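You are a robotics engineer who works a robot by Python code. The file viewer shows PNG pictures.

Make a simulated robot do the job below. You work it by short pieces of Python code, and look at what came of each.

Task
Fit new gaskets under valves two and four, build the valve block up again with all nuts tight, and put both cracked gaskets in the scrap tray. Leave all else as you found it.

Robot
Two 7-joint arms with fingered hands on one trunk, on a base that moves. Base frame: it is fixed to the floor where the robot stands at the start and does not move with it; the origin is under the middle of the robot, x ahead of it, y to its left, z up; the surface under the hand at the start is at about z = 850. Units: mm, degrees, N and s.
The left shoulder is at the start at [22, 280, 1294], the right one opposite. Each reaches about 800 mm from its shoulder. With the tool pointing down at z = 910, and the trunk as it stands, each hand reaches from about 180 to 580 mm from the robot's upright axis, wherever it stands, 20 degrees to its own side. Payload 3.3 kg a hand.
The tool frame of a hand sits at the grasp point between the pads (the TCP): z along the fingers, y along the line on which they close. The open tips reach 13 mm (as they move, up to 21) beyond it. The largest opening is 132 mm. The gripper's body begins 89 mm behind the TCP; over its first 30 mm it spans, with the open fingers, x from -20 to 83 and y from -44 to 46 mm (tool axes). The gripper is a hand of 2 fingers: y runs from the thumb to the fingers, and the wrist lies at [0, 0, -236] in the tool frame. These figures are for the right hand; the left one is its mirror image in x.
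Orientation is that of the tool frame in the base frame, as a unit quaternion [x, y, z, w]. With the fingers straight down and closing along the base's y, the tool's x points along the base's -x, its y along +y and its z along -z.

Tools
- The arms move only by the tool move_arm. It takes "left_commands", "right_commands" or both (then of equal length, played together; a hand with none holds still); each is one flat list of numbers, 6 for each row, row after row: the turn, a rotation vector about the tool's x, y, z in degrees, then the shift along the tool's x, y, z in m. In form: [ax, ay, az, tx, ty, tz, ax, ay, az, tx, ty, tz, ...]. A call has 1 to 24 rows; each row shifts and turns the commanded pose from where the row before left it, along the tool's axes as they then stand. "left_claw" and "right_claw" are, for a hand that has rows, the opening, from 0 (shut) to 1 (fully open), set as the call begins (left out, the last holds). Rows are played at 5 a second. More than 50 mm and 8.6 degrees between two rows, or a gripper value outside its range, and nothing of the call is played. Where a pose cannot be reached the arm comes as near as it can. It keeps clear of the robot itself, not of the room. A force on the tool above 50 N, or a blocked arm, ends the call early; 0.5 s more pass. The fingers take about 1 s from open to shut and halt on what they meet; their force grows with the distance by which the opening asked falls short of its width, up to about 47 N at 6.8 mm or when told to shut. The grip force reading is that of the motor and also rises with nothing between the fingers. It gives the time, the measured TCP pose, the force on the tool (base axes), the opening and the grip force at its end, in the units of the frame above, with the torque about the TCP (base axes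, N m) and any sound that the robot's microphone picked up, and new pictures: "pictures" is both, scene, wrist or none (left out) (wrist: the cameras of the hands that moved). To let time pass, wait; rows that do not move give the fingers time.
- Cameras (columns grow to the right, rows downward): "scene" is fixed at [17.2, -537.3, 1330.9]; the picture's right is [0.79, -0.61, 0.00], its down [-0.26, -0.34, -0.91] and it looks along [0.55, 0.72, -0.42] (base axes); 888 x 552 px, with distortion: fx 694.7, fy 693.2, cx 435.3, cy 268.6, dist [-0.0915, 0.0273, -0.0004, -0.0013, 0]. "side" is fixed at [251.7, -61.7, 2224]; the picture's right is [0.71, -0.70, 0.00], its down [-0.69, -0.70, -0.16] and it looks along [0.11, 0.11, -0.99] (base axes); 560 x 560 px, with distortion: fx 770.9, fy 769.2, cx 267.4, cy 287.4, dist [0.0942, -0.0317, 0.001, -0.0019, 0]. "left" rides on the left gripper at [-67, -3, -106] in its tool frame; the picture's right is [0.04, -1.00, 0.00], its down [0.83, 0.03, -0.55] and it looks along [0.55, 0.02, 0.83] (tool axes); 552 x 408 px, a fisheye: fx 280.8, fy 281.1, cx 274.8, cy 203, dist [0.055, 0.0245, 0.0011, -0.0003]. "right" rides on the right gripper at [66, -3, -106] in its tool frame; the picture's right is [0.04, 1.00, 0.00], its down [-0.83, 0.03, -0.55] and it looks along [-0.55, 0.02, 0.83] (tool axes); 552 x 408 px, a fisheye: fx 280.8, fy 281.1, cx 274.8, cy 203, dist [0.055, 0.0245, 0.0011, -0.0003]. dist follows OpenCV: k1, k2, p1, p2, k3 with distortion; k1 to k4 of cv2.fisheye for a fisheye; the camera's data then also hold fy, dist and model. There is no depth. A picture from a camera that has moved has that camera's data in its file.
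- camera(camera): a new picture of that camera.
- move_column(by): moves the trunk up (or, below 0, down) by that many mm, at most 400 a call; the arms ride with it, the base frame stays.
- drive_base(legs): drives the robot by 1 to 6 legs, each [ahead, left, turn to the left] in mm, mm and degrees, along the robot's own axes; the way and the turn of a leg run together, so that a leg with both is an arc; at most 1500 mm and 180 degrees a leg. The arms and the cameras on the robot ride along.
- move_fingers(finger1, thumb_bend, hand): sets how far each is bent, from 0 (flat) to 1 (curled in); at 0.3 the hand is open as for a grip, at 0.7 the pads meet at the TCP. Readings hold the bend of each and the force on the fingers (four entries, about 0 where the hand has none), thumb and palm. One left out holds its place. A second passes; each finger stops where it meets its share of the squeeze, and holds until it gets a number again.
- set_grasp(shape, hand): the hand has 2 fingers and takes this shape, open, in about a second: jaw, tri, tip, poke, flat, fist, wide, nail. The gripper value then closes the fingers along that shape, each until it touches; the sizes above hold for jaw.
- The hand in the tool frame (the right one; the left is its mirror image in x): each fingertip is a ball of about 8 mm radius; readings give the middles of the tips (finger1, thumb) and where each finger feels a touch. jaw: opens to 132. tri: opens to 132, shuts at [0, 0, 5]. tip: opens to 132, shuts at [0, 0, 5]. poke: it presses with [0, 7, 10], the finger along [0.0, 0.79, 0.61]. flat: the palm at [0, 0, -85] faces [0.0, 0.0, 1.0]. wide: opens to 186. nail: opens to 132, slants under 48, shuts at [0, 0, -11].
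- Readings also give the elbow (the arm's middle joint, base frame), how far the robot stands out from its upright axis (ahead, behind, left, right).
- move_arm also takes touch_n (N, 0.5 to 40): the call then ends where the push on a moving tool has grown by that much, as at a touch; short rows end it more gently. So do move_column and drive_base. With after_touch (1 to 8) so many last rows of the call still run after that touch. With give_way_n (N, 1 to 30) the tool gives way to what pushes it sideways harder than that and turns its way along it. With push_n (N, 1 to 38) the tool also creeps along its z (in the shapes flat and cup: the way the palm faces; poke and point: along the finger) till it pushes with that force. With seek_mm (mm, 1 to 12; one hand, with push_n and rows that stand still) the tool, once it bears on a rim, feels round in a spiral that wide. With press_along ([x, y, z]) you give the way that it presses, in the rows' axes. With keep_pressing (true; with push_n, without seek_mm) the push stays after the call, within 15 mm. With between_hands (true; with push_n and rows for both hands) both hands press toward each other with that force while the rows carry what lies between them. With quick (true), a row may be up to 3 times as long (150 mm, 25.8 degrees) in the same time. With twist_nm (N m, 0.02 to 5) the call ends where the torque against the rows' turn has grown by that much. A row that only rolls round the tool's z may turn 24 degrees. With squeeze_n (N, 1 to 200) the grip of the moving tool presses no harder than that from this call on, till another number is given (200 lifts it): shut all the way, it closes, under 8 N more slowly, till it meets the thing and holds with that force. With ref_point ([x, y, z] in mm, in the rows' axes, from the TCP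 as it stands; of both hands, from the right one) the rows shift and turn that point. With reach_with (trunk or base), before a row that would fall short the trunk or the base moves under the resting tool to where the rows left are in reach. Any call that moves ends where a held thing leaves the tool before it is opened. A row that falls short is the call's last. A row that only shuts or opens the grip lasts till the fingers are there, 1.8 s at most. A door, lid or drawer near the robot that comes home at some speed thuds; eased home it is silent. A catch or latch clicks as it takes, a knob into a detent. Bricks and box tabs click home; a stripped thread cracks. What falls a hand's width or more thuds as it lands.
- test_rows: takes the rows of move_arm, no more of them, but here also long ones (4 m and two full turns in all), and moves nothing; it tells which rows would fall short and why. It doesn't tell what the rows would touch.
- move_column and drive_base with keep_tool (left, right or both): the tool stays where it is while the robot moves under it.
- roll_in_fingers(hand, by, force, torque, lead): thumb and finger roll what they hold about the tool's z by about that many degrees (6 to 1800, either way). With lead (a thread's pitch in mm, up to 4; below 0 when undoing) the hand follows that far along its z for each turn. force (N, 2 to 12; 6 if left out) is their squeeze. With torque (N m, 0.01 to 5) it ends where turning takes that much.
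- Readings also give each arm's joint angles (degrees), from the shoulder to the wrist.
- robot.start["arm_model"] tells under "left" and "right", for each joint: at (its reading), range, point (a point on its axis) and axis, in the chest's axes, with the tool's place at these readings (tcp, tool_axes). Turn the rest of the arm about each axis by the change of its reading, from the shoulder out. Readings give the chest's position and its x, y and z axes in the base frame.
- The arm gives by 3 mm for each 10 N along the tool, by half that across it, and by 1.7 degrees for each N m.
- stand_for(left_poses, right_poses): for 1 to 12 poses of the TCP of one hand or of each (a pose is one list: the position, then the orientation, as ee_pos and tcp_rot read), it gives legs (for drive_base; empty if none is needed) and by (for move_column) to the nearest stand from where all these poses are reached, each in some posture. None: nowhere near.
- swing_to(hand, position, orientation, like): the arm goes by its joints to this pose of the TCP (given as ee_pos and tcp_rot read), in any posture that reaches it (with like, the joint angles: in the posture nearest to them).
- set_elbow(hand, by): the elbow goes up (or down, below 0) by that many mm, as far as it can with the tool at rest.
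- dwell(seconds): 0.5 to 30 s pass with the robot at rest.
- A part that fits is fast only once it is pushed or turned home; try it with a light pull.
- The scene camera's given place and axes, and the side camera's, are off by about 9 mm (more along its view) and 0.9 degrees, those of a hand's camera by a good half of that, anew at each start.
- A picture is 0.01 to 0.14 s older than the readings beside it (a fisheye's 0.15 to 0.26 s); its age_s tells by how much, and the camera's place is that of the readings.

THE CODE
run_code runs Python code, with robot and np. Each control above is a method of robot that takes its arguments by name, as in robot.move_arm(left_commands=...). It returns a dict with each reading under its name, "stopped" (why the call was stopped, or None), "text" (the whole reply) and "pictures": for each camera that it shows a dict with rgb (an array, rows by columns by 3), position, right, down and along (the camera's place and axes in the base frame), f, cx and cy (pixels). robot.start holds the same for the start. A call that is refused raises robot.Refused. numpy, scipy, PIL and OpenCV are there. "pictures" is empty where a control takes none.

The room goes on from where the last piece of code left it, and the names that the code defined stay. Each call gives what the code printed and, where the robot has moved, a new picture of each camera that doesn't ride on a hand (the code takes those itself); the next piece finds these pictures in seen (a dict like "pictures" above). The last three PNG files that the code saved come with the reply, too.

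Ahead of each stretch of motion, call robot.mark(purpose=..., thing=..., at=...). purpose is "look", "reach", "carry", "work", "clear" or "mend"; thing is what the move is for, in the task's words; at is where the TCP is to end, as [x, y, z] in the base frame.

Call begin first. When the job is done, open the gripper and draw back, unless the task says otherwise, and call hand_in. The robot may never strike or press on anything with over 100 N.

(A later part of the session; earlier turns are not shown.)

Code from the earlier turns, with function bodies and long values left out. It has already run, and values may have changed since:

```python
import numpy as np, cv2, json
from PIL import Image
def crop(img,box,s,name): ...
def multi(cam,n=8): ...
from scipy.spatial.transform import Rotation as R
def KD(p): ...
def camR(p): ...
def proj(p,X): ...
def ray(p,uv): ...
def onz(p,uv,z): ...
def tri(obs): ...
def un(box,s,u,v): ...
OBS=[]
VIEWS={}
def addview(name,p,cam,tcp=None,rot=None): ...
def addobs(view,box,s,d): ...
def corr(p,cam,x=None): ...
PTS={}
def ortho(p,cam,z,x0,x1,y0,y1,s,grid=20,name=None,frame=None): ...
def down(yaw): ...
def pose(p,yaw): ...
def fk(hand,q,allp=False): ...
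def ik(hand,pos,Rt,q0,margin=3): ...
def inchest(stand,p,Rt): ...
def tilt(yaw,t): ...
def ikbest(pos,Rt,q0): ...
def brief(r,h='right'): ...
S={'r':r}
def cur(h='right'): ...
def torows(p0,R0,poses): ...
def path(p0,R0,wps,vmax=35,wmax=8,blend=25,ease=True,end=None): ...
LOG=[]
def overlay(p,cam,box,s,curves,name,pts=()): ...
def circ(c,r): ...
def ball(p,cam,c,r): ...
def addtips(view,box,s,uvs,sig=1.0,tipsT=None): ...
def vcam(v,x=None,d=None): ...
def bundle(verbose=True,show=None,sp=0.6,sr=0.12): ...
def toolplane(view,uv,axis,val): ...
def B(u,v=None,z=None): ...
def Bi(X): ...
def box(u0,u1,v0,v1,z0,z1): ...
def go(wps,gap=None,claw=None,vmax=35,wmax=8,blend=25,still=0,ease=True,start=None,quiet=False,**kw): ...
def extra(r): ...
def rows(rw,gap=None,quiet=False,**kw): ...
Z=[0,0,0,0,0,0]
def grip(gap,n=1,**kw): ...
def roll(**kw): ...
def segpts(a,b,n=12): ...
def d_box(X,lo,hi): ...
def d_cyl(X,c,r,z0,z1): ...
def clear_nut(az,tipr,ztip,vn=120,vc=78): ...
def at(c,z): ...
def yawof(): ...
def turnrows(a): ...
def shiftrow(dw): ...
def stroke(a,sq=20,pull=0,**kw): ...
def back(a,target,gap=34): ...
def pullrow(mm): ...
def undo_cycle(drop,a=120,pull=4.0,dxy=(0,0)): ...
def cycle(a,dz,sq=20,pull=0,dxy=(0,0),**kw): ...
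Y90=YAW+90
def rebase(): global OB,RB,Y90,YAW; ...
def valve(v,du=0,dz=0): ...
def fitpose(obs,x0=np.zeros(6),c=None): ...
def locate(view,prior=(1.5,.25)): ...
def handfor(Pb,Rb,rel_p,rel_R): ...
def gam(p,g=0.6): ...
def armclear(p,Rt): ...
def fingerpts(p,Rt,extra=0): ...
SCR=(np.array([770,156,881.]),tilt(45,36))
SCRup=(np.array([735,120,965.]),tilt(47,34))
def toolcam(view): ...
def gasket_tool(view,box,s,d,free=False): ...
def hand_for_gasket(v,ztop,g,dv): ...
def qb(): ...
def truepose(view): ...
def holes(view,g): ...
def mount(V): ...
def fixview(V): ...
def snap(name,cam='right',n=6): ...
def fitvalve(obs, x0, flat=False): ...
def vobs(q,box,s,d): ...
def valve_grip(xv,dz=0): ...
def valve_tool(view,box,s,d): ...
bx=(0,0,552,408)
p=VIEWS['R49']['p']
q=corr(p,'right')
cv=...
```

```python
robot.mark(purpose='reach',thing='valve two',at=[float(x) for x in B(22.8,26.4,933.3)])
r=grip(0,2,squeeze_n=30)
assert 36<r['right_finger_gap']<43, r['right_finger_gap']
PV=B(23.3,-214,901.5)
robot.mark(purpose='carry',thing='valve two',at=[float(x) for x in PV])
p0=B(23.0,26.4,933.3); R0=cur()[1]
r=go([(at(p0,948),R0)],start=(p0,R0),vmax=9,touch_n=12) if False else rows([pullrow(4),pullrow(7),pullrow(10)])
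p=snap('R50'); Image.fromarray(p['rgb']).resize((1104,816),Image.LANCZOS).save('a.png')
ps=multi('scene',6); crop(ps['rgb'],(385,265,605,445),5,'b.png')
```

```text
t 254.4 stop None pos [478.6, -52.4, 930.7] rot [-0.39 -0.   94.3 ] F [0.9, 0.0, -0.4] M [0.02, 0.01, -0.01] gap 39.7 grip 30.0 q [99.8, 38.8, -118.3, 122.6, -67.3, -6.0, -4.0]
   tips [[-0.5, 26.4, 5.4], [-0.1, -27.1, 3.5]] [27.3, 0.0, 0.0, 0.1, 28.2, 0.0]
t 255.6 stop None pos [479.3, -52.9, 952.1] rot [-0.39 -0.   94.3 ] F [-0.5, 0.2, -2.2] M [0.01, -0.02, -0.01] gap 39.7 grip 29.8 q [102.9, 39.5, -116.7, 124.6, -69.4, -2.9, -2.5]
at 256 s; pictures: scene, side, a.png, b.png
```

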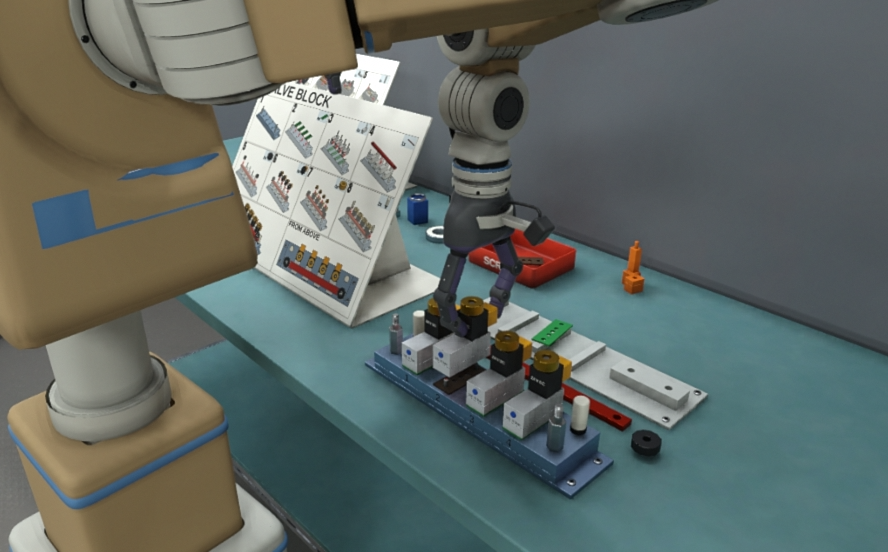

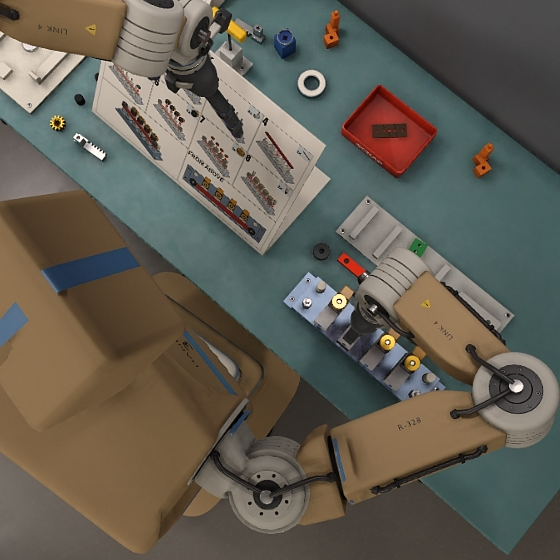

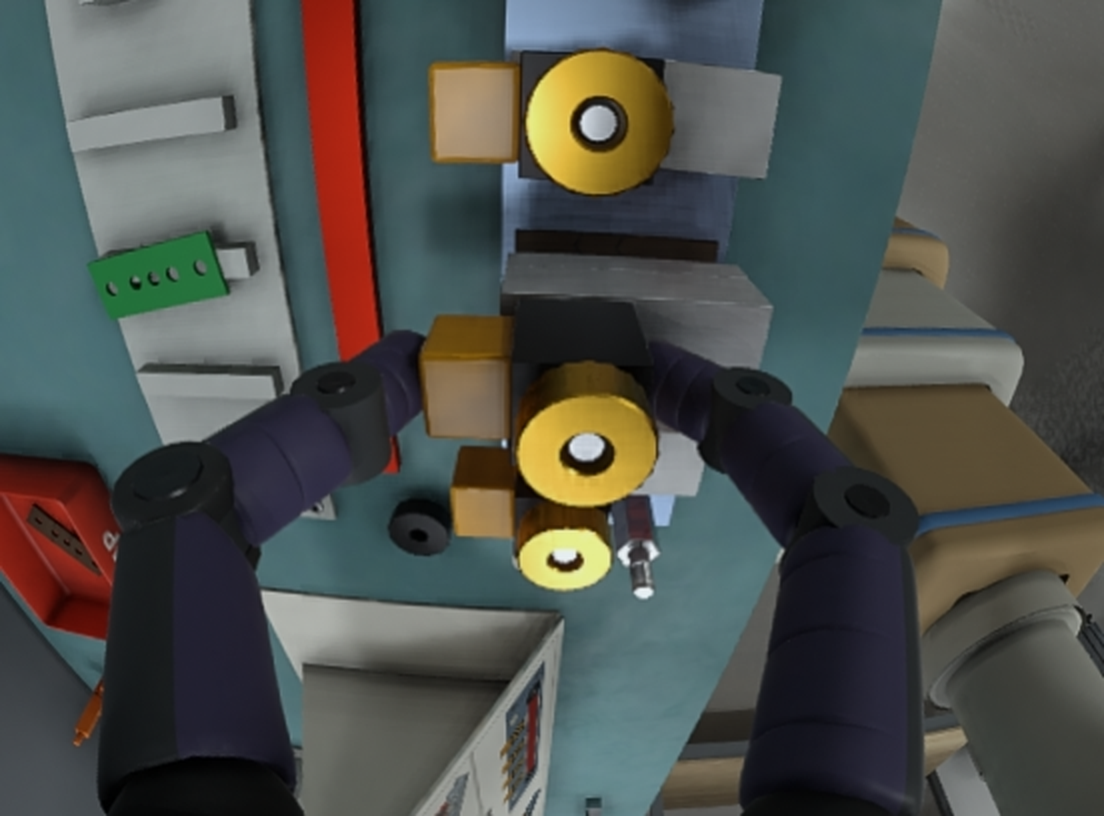

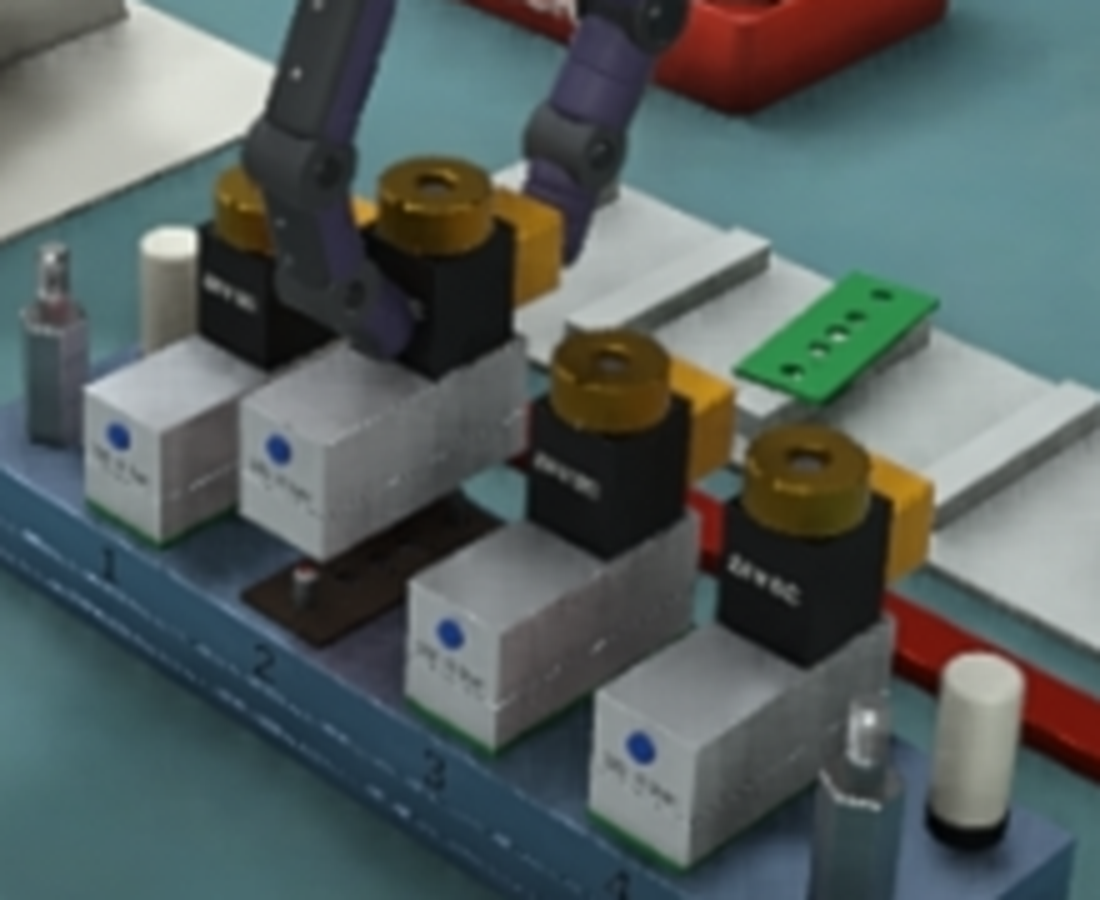

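```python
p0,R0=cur()
PV=B(23.3,-212,901.5)
robot.mark(purpose='carry',thing='valve two',at=[float(x) for x in PV])
r=go([(at(p0,1022),R0),(B(23.3,-150,1022),down(Y90)),(at(PV,985),down(Y90)),(at(PV,909),down(Y90))],vmax=35,blend=28)
r=rows([pullrow(-3)]*4,touch_n=4)
```

```text
t 259.0 stop None pos [496.3, -292.1, 905.6] rot [ 0.13 -0.   94.62] F [0.0, 0.1, -2.6] M [0.07, -0.1, 0.03] gap 39.3 grip 30.0 q [106.8, 76.9, -129.1, 103.4, -66.5, -1.7, -60.3]
t 260.8 stop stopped in row 4 (right hand): the force on the tool changed by as much as was asked; the commanded pose now lies on the row's line, as far along as the tool got pos [498.3, -290.7, 897.2] rot [ 0.26 -0.   94.78] F [0.2, 0.0, 0.1] M [0.0, 0.06, 0.03] gap 39.7 grip 29.6 q [104.1, 76.3, -127.3, 102.3, -65.9, -1.7, -60.7]
   > stopped in row 4 (right hand): the force on the tool changed by as much as was asked; the commanded pose now lies on the row's line, as far along as the tool got
at 261 s; pictures: scene, side
```

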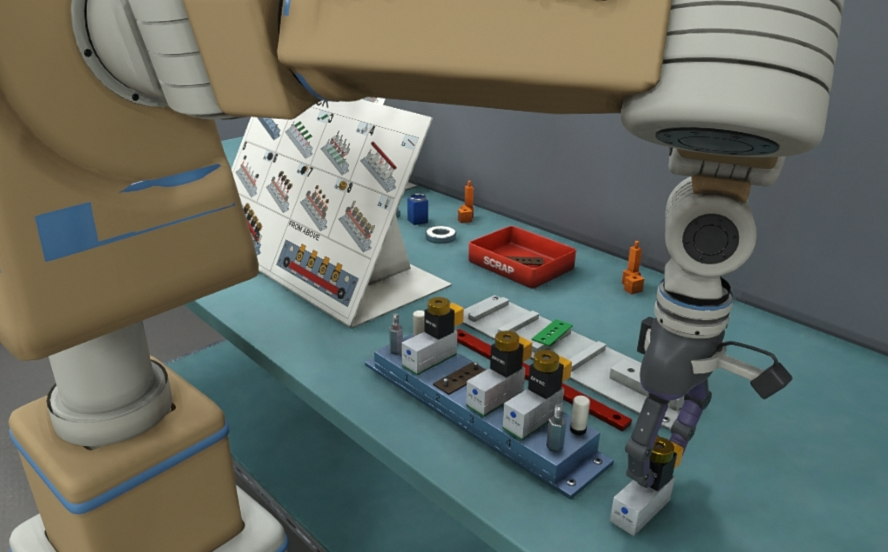

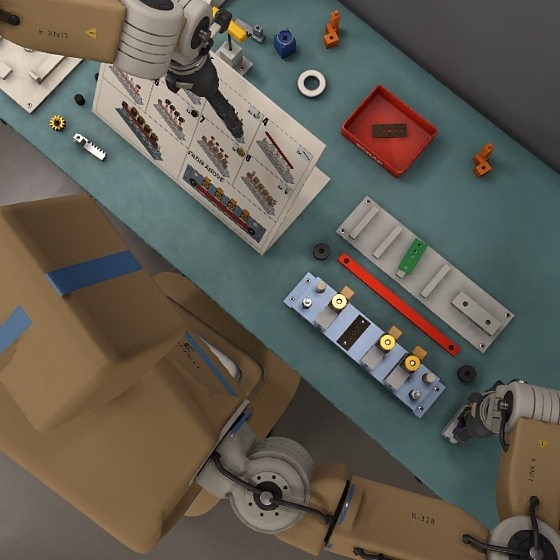

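```python
p=snap('R51'); Image.fromarray(p['rgb']).resize((1656,1224),Image.LANCZOS).save('a.png')
print(VIEWS['R51']['tcp'])
q=corr(p,'right')
for k in ['c1','c2','c3','c4','stR','sR','bRf','bRr','hR','hL','tRf','tRr']:
    print(k,(proj(q,PTS[k])+.5)*3-.5)
ps=multi('scene',8); crop(ps['rgb'],(580,400,720,550),7,'b.png')
```

```text
[ 498.71 -289.47  897.01]
c1 [[ 805.71 1374.11]]
c2 [[ 810.51 1352.74]]
c3 [[ 818.73 1323.24]]
c4 [[ 829.01 1279.2 ]]
stR [[ 999.87 1102.61]]
sR [[ 798.7  1044.17]]
bRf [[1001.85  735.42]]
bRr [[806.44 730.74]]
hR [[203.26 750.37]]
hL [[273.23 881.02]]
tRf [[327.02 659.58]]
tRr [[ 99.41 642.93]]
at 261 s; pictures: a.png, b.png
```

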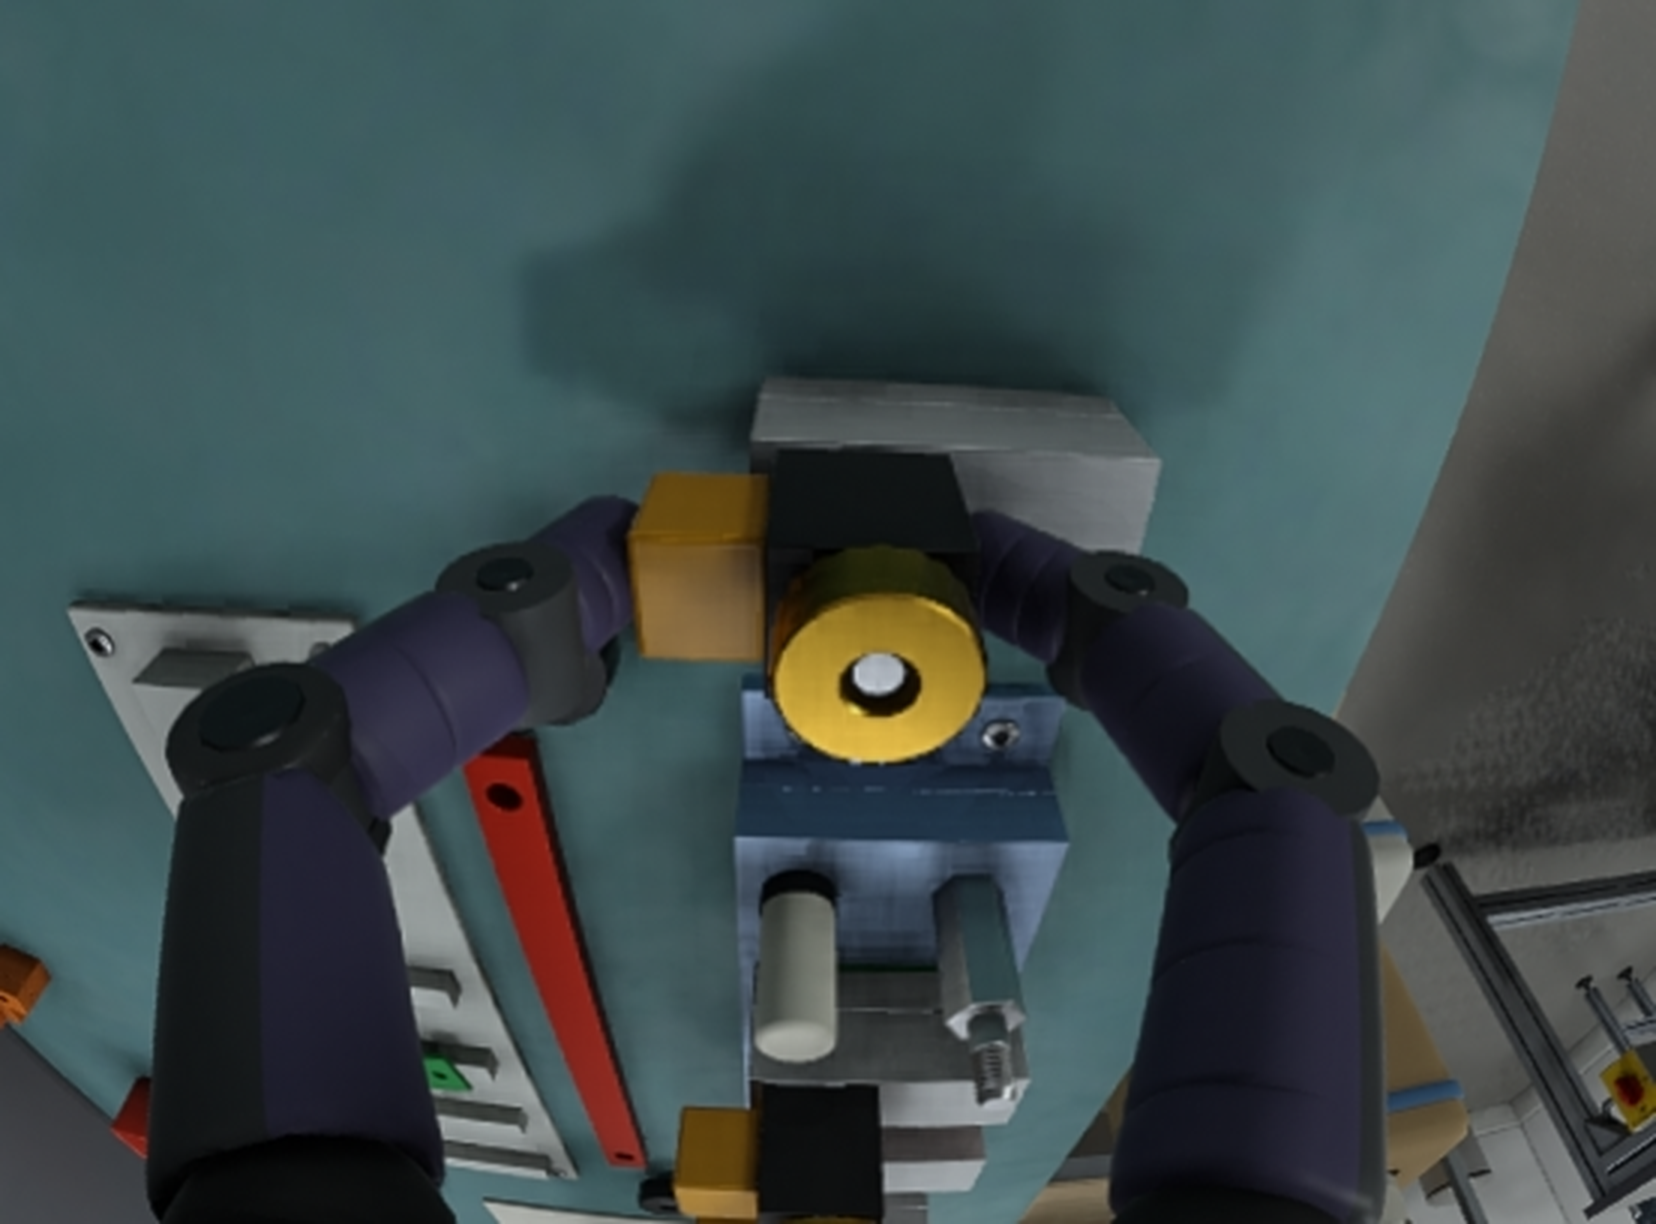

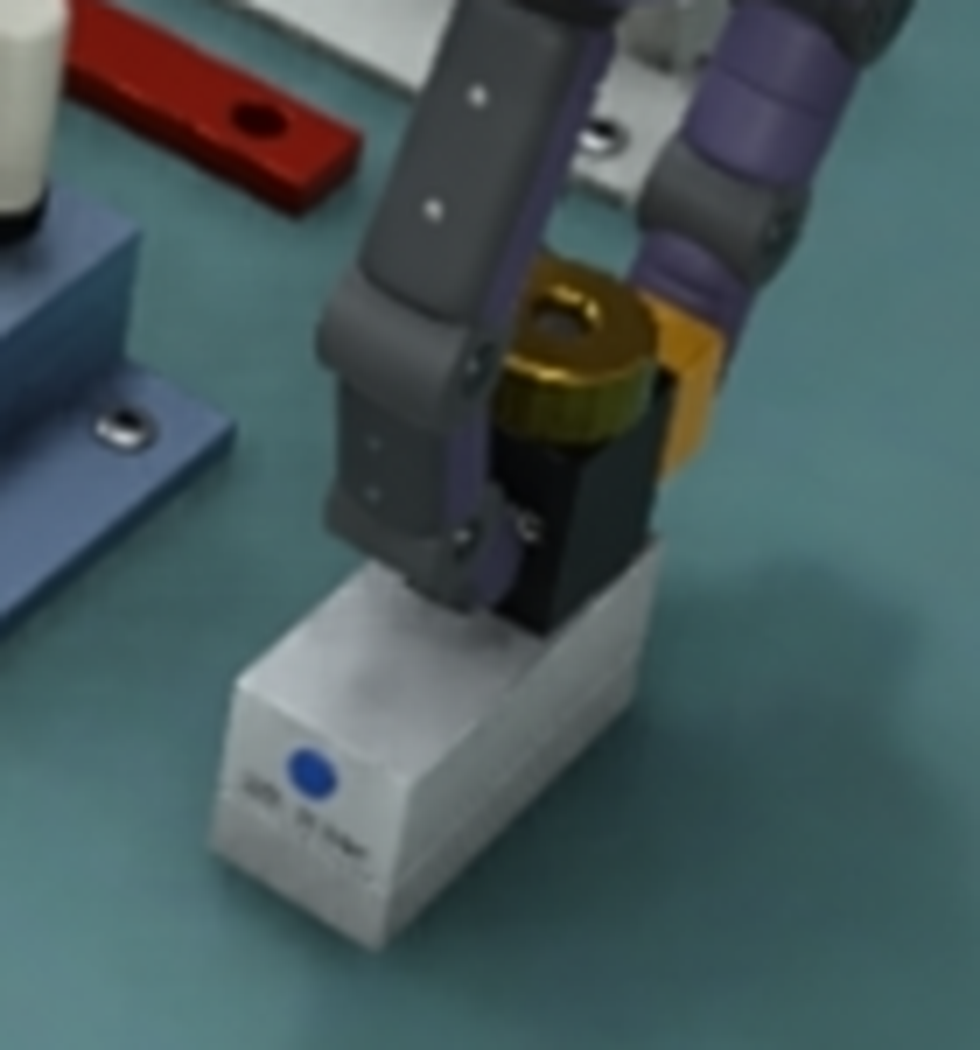

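```python
for r in LOG[-42:]:
    print(r['t'],r['right_shape'],np.round(Bi(r['right_ee_pos']),1),np.round((R.from_quat(r['right_tcp_rot'])*down(0).inv()).as_rotvec(degrees=True),1),r['right_contact_force'],r['right_finger_gap'],r['right_finger_force'],r['right_fingertips'])
print(SCR,SCRup)
```

```text
190.7 tip [ 14.  -77.6 967.3] [-0.1 -0.3 94.6] [-0.3, 0.4, -2.9] 16.0 47.0 [[0.3, 14.0, 3.6], [0.2, -9.5, 2.4]]
194.2 tip [  15.5 -225.5  932.2] [11.  -4.5 94.5] [-0.4, -0.3, -1.5] 16.0 46.9 [[0.3, 14.0, 3.6], [0.2, -9.5, 2.4]]
195.7 tip [  15.6 -224.8  919. ] [11.1 -4.9 94.3] [0.7, -0.1, -1.0] 16.0 47.3 [[0.3, 14.0, 3.6], [0.2, -9.5, 2.4]]
197.2 tip [  15.7 -224.1  920.5] [11.  -5.2 94.5] [-1.1, 0.5, 3.5] 38.0 0.2 [[-0.3, 25.8, 5.2], [-0.3, -27.1, 4.1]]
198.2 tip [  16.7 -228.4  940.5] [11.1 -5.2 94.4] [-0.3, -0.2, 0.7] 37.7 0.0 [[-0.3, 25.8, 5.2], [-0.3, -27.1, 4.1]]
200.4 tip [ -0.  -77.1 912. ] [-0.1  0.4 94.6] [0.1, -0.5, -0.4] 74.7 0.1 [[-0.5, 46.3, 4.4], [-0.3, -46.3, 4.0]]
201.4 tip [ -0.5 -79.  887.3] [-0.  -0.1 94.6] [-0.2, -0.7, 0.7] 74.7 0.1 [[-0.5, 46.3, 4.4], [-0.3, -46.3, 4.0]]
202.9 tip [ -0.1 -78.1 890.6] [-0.  -0.1 94.6] [-1.0, 0.9, 10.1] 53.4 24.8 [[-0.6, 35.0, 3.7], [0.0, -33.4, 4.1]]
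204.7 tip [ -2.  -79.5 905. ] [-0.  -0.1 94.6] [0.0, 0.4, -0.2] 6.7 0.1 [[0.0, 9.8, 4.9], [0.3, -12.6, 5.2]]
205.7 tip [ -0.8 -77.3 917.2] [-0.1 -0.3 94.6] [0.2, 0.7, 0.0] 69.0 0.1 [[-0.6, 42.1, 4.6], [-0.1, -42.8, 3.9]]
208.5 nail [  1.7 -77.8 904.2] [-0.  -0.1 94.6] [-0.2, 0.4, -1.0] 70.5 0.1 [[0.0, 39.8, 4.2], [-0.3, -42.7, 3.9]]
210.0 nail [  1.7 -77.8 904.2] [-0.  -0.1 94.6] [-0.1, 0.1, -0.9] 52.4 0.1 [[0.2, 34.3, -8.4], [0.6, -34.3, -8.4]]
211.3 nail [ -0.2 -79.7 889.1] [ 0.1  0.5 94.5] [1.4, -0.2, 0.9] 52.8 0.1 [[0.4, 34.9, -7.2], [0.2, -35.3, -7.8]]
211.8 nail [ -0.4 -78.6 887.3] [-0.   0.5 94.5] [0.1, 0.7, -0.3] 52.8 0.0 [[0.4, 34.9, -7.2], [0.2, -35.3, -7.8]]
213.0 nail [ -0.2 -78.3 881.3] [ 0.1  0.5 94.5] [-1.4, -1.3, 7.4] 53.5 0.0 [[0.1, 36.4, -7.0], [0.4, -36.3, -8.4]]
214.1 nail [ -1.4 -78.3 881.1] [-0.   0.4 94.6] [-1.0, -2.2, 10.6] 51.5 6.7 [[0.0, 36.2, -7.8], [0.0, -34.7, -8.7]]
215.2 nail [  0.1 -77.2 897.8] [ 0.1  0.4 94.6] [-0.7, 0.5, -0.1] 52.4 7.1 [[0.2, 34.4, -8.3], [-0.2, -35.1, -7.9]]
220.0 nail [324.1 204.7 898.4] [ 14.2 -34.3  43.8] [0.4, -0.3, -1.0] 52.4 7.1 [[0.2, 34.4, -8.3], [0.0, -34.6, -9.3]]
222.0 nail [331.3 210.8 878.8] [ 14.2 -34.3  43.4] [-0.7, 0.6, 0.6] 52.4 6.6 [[0.2, 34.4, -8.3], [0.0, -34.6, -9.3]]
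223.0 nail [331.3 210.8 878.9] [ 14.2 -34.3  43.4] [0.0, 0.3, -1.3] 58.8 0.0 [[-0.3, 37.7, -2.9], [0.7, -38.5, -4.1]]
226.8 nail [169.2 -23.9 884.1] [ 0.1  0.5 94.5] [-0.5, 0.7, -0.1] 54.0 0.0 [[-0.3, 36.3, -7.3], [0.2, -35.6, -6.7]]
227.6 nail [169.6 -24.2 869.3] [-0.   0.5 94.5] [-0.2, 0.8, -0.3] 54.0 0.1 [[-0.3, 36.3, -7.3], [0.2, -35.6, -6.7]]
228.6 nail [170.  -24.5 866.2] [-0.   0.4 94.3] [-0.5, -1.6, 7.9] 53.4 0.0 [[-0.3, 36.3, -7.3], [-0.2, -35.4, -8.1]]
229.6 nail [171.  -24.3 865. ] [-0.1  0.4 94.4] [0.4, -0.8, 8.5] 51.9 7.1 [[0.1, 35.4, -8.2], [-0.2, -35.4, -8.1]]
230.6 nail [170.2 -25.1 883.1] [-0.   0.4 94.4] [-0.6, 0.0, -0.2] 51.9 7.0 [[0.4, 34.9, -8.2], [-0.2, -34.8, -9.4]]
233.0 nail [ -0.8 -80.7 895.1] [-0.   0.4 94.4] [0.0, -0.1, -0.2] 51.9 7.1 [[0.4, 34.9, -8.2], [-0.2, -34.8, -9.4]]
234.0 nail [  0.9 -75.9 894.1] [-0.1  0.3 94.4] [0.8, -0.3, 0.3] 51.9 7.1 [[0.4, 34.9, -8.2], [-0.2, -34.8, -9.4]]
235.1 nail [ -0.8 -76.  891.5] [-0.1  0.3 94.4] [0.9, -2.0, -1.0] 51.9 7.1 [[0.4, 34.9, -8.2], [-0.2, -34.8, -9.4]]
236.7 nail [ -1.  -77.2 881.7] [-0.1  0.3 94.4] [1.0, -2.3, 0.7] 52.0 7.0 [[0.4, 34.9, -8.2], [-0.2, -34.8, -9.4]]
238.0 nail [  0.1 -76.4 916.5] [-0.3 -0.  94.5] [0.3, -0.8, -0.7] 57.1 0.1 [[0.1, 37.3, -5.0], [0.2, -36.8, -5.6]]
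241.1 tip [  21.8 -215.8  940.9] [ 0.4 -0.1 96. ] [0.7, -0.5, -0.1] 57.6 0.0 [[0.3, 36.8, 5.3], [-0.2, -38.4, 4.6]]
242.3 tip [  23.6 -213.   903.4] [ 0.3 -0.  95.9] [-1.5, 0.0, -0.4] 55.4 0.0 [[0.3, 34.8, 4.8], [0.2, -36.6, 4.9]]
243.8 tip [  23.6 -213.1  903.3] [ 0.4 -0.1 95.9] [1.3, 0.7, -0.5] 38.9 29.6 [[0.4, 26.9, 5.3], [-0.3, -27.4, 4.2]]
244.6 tip [  23.7 -212.5  921.8] [ 0.1 -0.3 95.8] [0.4, 1.0, -1.3] 38.9 30.4 [[0.4, 26.9, 5.3], [-0.3, -27.4, 4.2]]
247.3 tip [ 25.4 -76.5 946.5] [ 0.5  0.9 94.9] [-0.1, -0.4, -1.7] 38.8 30.1 [[0.4, 26.9, 5.3], [-0.3, -27.4, 4.2]]
248.9 tip [ 25.1 -77.4 934.6] [ 0.6  0.8 94.9] [0.2, 1.1, 4.2] 38.5 29.6 [[0.4, 26.9, 5.3], [0.0, -25.6, 3.7]]
251.0 tip [ 24.9 -77.7 935.8] [ 0.6  1.  94.9] [-0.8, -0.4, -0.4] 56.7 0.0 [[0.2, 36.3, 5.0], [0.8, -36.9, 3.8]]
253.0 tip [ 23.1  26.3 930.7] [-0.3  0.1 94.5] [0.5, 0.5, -0.2] 56.7 0.1 [[0.2, 36.3, 5.0], [0.8, -36.9, 3.8]]
254.4 tip [ 23.3  26.2 930.7] [-0.4 -0.  94.3] [0.9, 0.0, -0.4] 39.7 30.0 [[-0.5, 26.4, 5.4], [-0.1, -27.1, 3.5]]
255.6 tip [ 23.9  25.7 952.1] [-0.4 -0.  94.3] [-0.5, 0.2, -2.2] 39.7 29.8 [[-0.5, 26.4, 5.4], [-0.1, -27.1, 3.5]]
259.0 tip [  21.7 -214.1  905.6] [ 0.1 -0.  94.6] [0.0, 0.1, -2.6] 39.3 30.0 [[-0.5, 26.4, 5.4], [-0.1, -27.1, 3.5]]
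260.8 tip [  23.8 -212.9  897.2] [ 0.3 -0.  94.8] [0.2, 0.0, 0.1] 39.7 29.6 [[-0.5, 26.4, 5.4], [-0.1, -27.1, 3.5]]
(array([770., 156., 881.]), Rotation.from_matrix(array([[-0.57, -0.71,  0.42],
                            [-0.57,  0.71,  0.42],
                            [-0.59,  0.  , -0.81]]))) (array([735., 120., 965.]), Rotation.from_matrix(array([[-0.57, -0.73,  0.38],
                            [-0.61,  0.68,  0.41],
                            [-0.56,  0.  , -0.83]])))
at 261 s; pictures: none, as the robot has not moved
```

```python
V2park=cur()
p0,R0=cur()
robot.mark(purpose='clear',thing='valve two',at=[float(x) for x in at(p0,960)])
r=robot.set_grasp(shape='nail',hand='right'); S['r']=r; LOG.append(r); brief(r)
H=B(0,26,898)
robot.mark(purpose='reach',thing='cracked gasket of valve two',at=[float(x) for x in B(0,26,881.3)])
p0,R0=cur()
r=go([(at(p0,955),down(Y90)),(B(5,-150,988),down(Y90)),(B(0,26,988),down(Y90)),(H,down(Y90))],gap=54.5,vmax=35,blend=30,still=2)
print(Bi(cur()[0]),r['right_fingertips'])
p=snap('R52'); Image.fromarray(p['rgb']).resize((1656,1224),Image.LANCZOS).save('a.png')
```

```text
t 261.7 stop None pos [498.9, -291.3, 896.3] rot [ 0.26 -0.   94.78] F [-0.5, -0.7, -0.1] M [0.03, 0.0, 0.0] gap 124.9 grip 0.0 q [104.1, 76.3, -127.3, 102.3, -65.7, -1.8, -60.8]
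t 264.7 stop None pos [453.3, -50.9, 897.4] rot [ 0.13 -0.   94.62] F [0.6, -0.6, -0.1] M [-0.02, -0.04, -0.01] gap 53.2 grip 0.0 q [93.8, 38.2, -120.1, 124.3, -64.8, -13.2, -2.9]
[ -1.85  29.77 897.4 ] [[1.2, 35.2, -6.6], [0.6, -35.9, -7.4]]
at 265 s; pictures: scene, side, a.png
```

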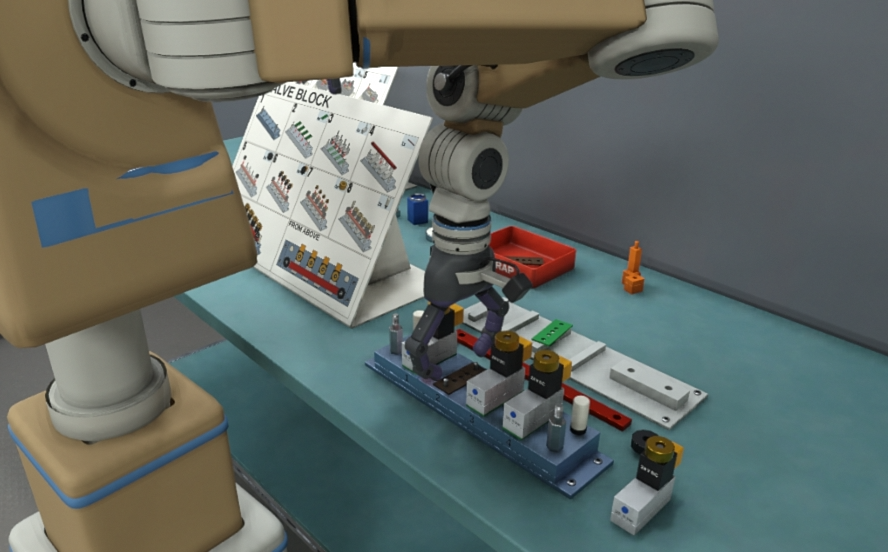

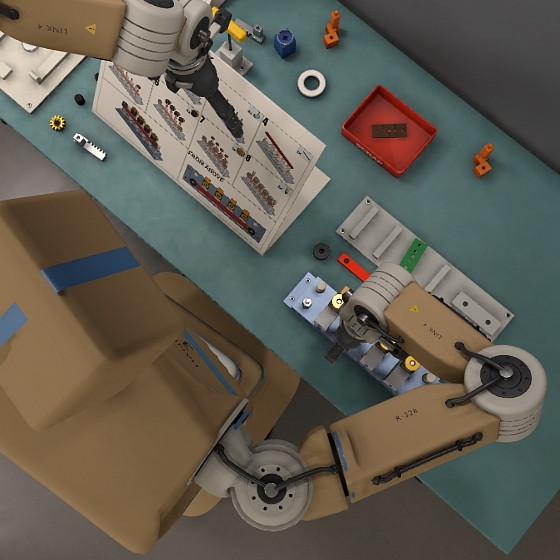

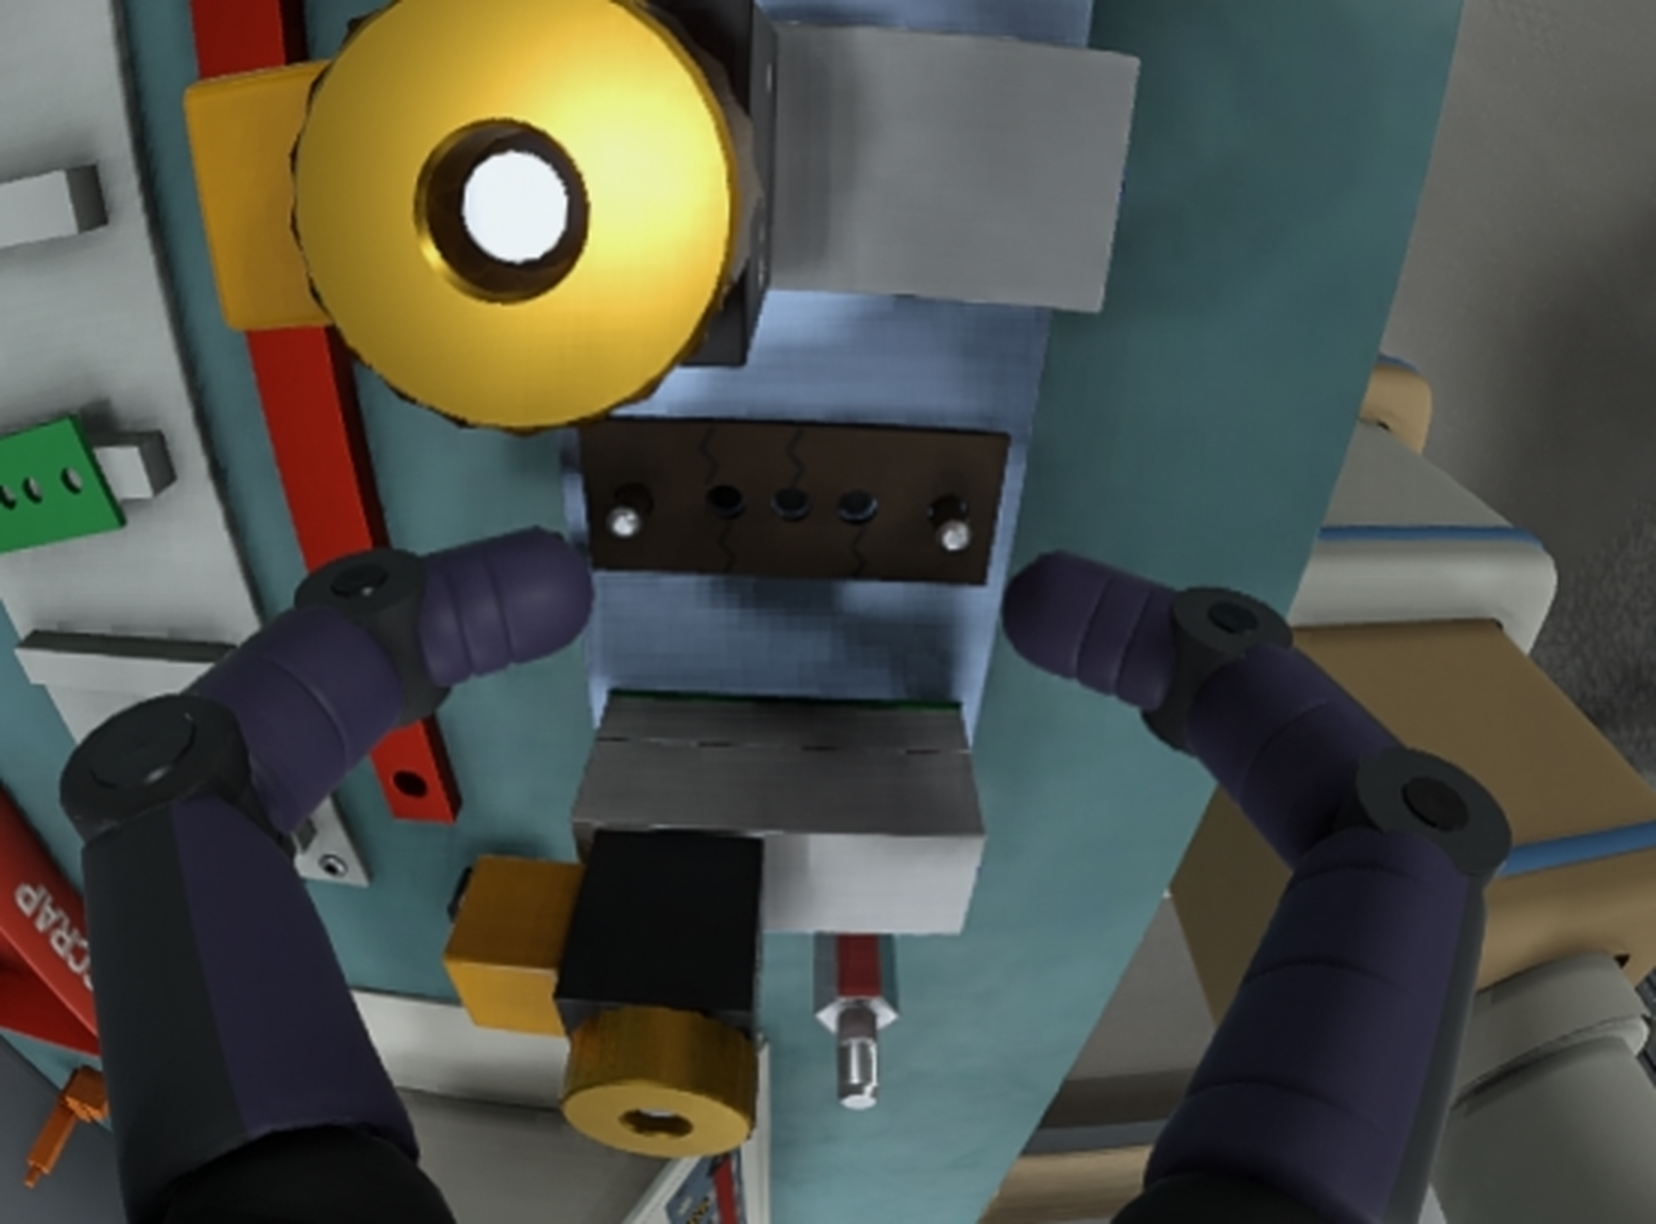

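```python
bx=(0,0,552,408)
g=gasket_tool('R52',bx,3,{'b':(1009,434),'c':(986,586),'d':(594,568),'h1':(724,499),'h2':(791,503),'h3':(857,506)})
PTS['p2f']=B(-23.8,26,890.7); PTS['p2r']=B(23.8,26,890.7)
addobs('R52',bx,3,{'p2f':(953,536),'p2r':(624,521),'c3':(502,209),'c1':(657,1122),'stL':(858,1101)})
locate('R52',prior=(2.5,.3))
print(VIEWS['R52']['tcp'],cur()[0])
crop(VIEWS['R52']['p']['rgb'],(170,125,370,225),8,'a.png')
```

```text
R52 gasket top centre in tool [ 3.77 -2.08 14.07] rot [-0.3  -0.36 -0.1 ] rms 0.39
R52 corr [ 0.07 -0.32 -1.27  0.23  0.05  0.11] rms px 0.29 true tcp in block [ -2.07  29.38 897.04]
[453.04 -50.98 898.31] [453.3 -50.9 897.4]
at 265 s; pictures: a.png
```

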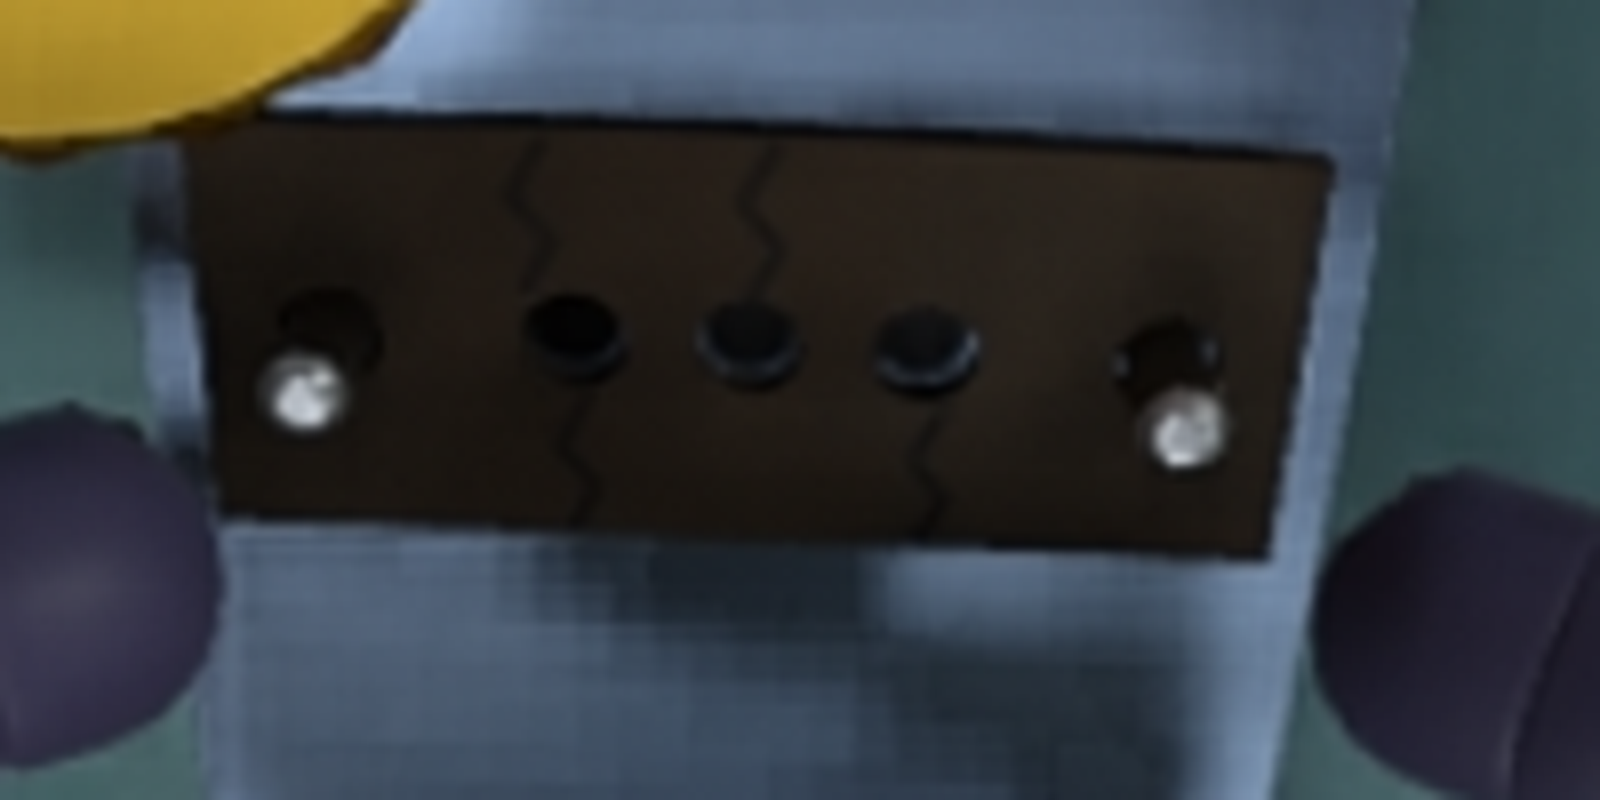

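```python
r=rows([[0,0,0,.0022,-.0015,.005],[0,0,0,.0009,-.0005,.004],Z])
print(Bi(cur()[0]),r['right_fingertips'])
p=snap('R53'); crop(p['rgb'],(150,110,390,250),7,'a.png')
```

```text
t 265.4 stop None pos [454.6, -55.6, 888.9] rot [ 0.13 -0.13 94.62] F [0.6, 0.0, -0.5] M [0.02, -0.04, 0.01] gap 53.2 grip 0.1 q [92.5, 38.9, -120.6, 122.6, -63.7, -13.9, -5.3]
[ -0.93  24.98 888.9 ] [[1.2, 35.2, -6.6], [0.6, -35.9, -7.4]]
at 265 s; pictures: scene, side, a.png
```

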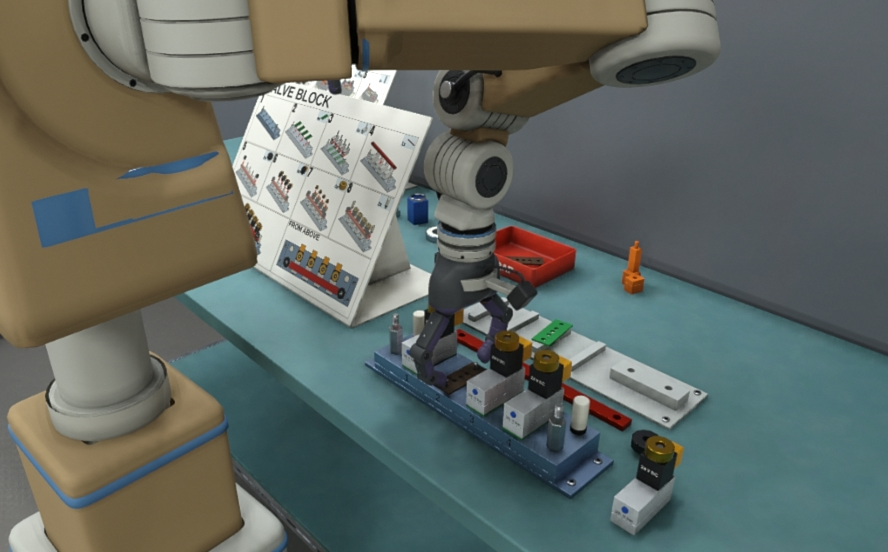

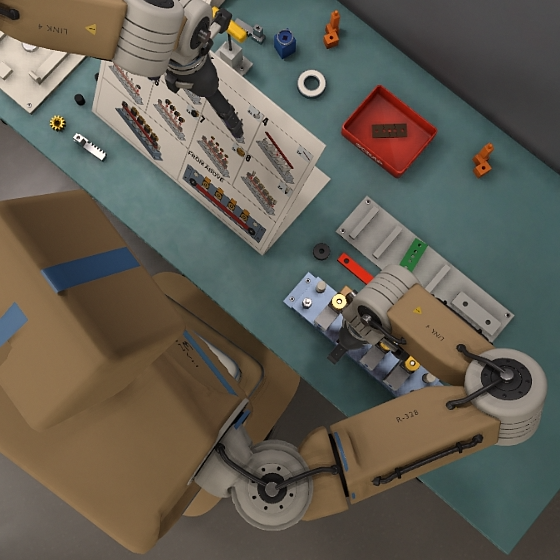

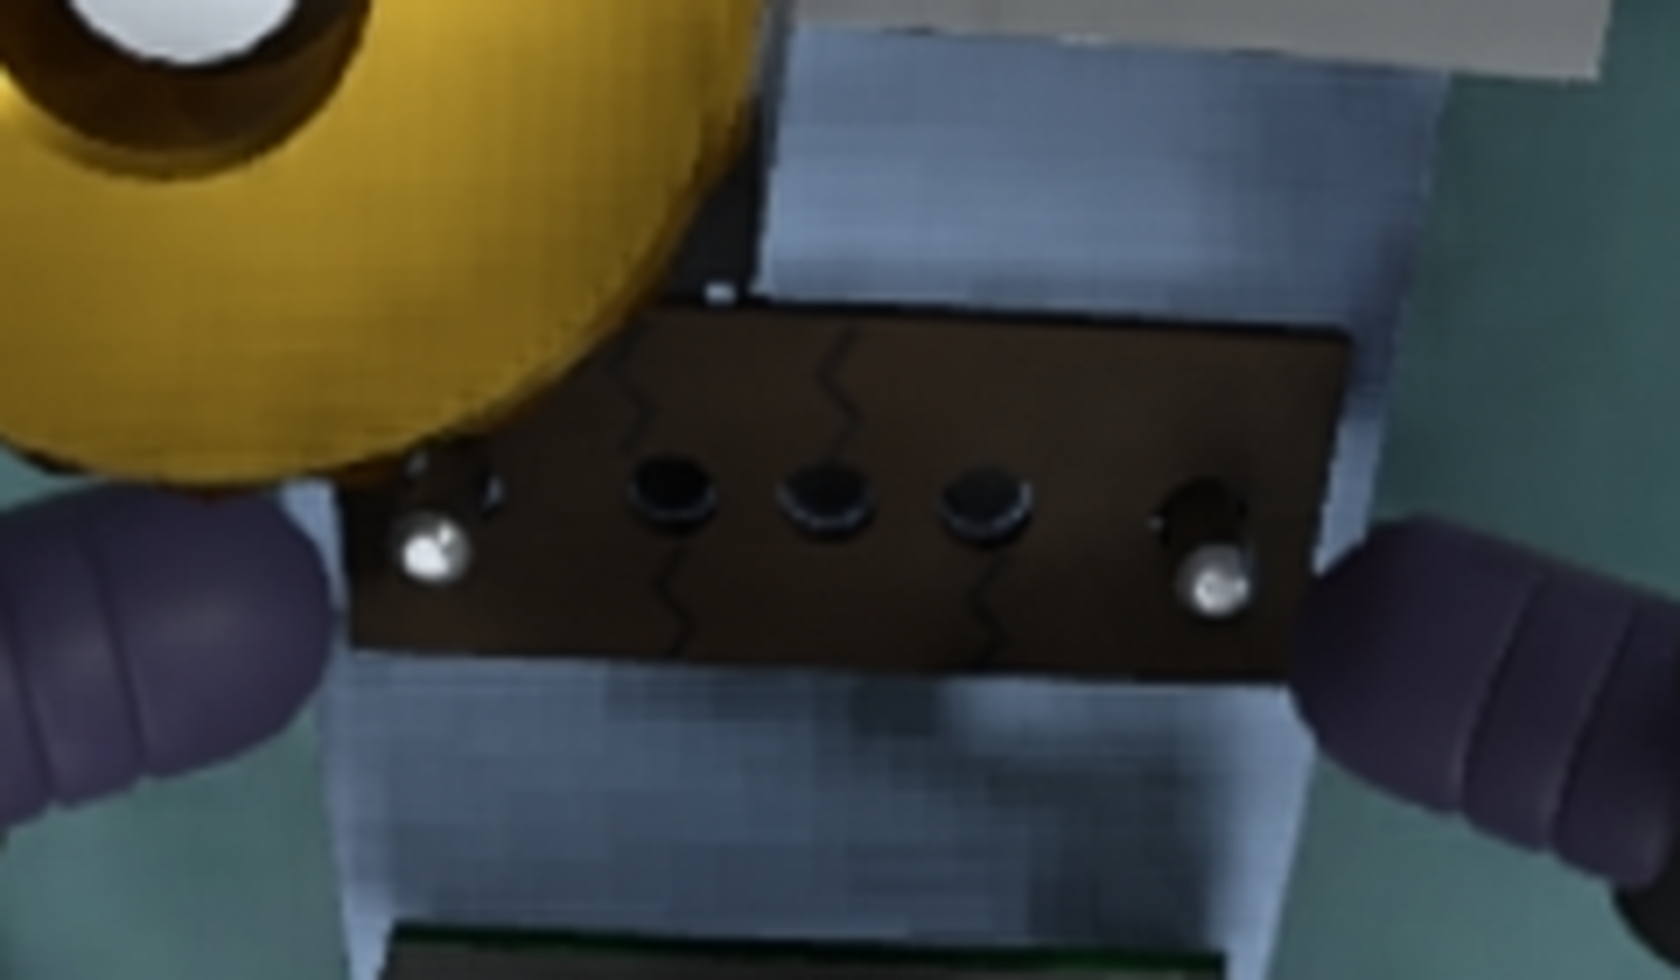

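```python
g=gasket_tool('R53',(150,110,390,250),7,{'b':(1354,341),'d':(351,648),'h1':(672,492),'h2':(826,499),'h3':(986,506)})
print([ (k,np.round(VIEWS[k]['tcp'],1)) for k in ('R36','R37','R38','R39','R40','R41','R42','R43')])
```

```text
R53 gasket top centre in tool [0.21 0.27 8.04] rot [ 0.05 -0.05  0.01] rms 0.16
[('R36', array([629.2, -90.7, 870. ])), ('R37', array([630. , -91. , 864.9])), ('R38', array([629.2, -91.2, 882.1])), ('R39', array([ 461.8, -160.8,  895.5])), ('R40', array([ 464. , -155.8,  894. ])), ('R41', array([ 463.8, -157.5,  891.8])), ('R42', array([ 464.8, -157.3,  881.5])), ('R43', array([ 463.1, -156.9,  917.1]))]
at 265 s; pictures: none, as the robot has not moved
```

```python
r=rows([Z]*5,push_n=8.5)
print(Bi(cur()[0]),r['right_fingertips'])
if r['right_contact_force'][2]<5:
    r=rows([Z]*2,push_n=8.5); print(Bi(cur()[0]),r['right_fingertips'])
r=rows([Z]*3,gap=0,squeeze_n=7,push_n=8.5); print(Bi(cur()[0]),r['right_fingertips'])
assert 49<r['right_finger_gap']<54
robot.mark(purpose='carry',thing='cracked gasket of valve two',at=[float(x) for x in SCR[0]])
r=rows([pullrow(5),pullrow(8),pullrow(8)]); print(Bi(cur()[0]),r['right_fingertips'])
p=snap('R54'); crop(p['rgb'],(150,110,390,250),7,'a.png')
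ps=multi('scene',6); crop(ps['rgb'],(395,320,535,420),8,'b.png')
```

```text
t 266.9 stop None pos [457.2, -56.3, 881.7] rot [ 0.13 -0.13 94.78] F [-1.4, -1.1, 9.8] M [-0.01, 0.05, 0.02] gap 53.3 grip 0.0 q [91.2, 38.7, -120.8, 121.3, -63.0, -14.8, -6.4]
[  1.61  24.07 881.7 ] [[0.3, 35.9, -6.9], [-0.3, -34.3, -8.5]]
t 267.9 stop None pos [457.0, -56.2, 881.2] rot [-0.   -0.26 94.78] F [-0.3, -1.4, 7.6] M [0.03, -0.04, 0.03] gap 52.4 grip 7.3 q [91.1, 38.7, -120.8, 121.5, -63.0, -15.1, -6.3]
[  1.42  24.19 881.2 ] [[0.4, 34.6, -8.8], [-0.3, -34.3, -8.5]]
t 269.0 stop None pos [457.0, -55.4, 899.5] rot [ 0.13 -0.13 94.62] F [0.2, -0.1, 0.3] M [0.02, -0.01, 0.03] gap 52.7 grip 7.2 q [93.9, 39.3, -119.6, 124.2, -65.2, -12.9, -4.0]
[  1.48  24.98 899.5 ] [[0.4, 34.6, -8.8], [-0.3, -34.3, -8.5]]
at 269 s; pictures: scene, side, a.png, b.png
```

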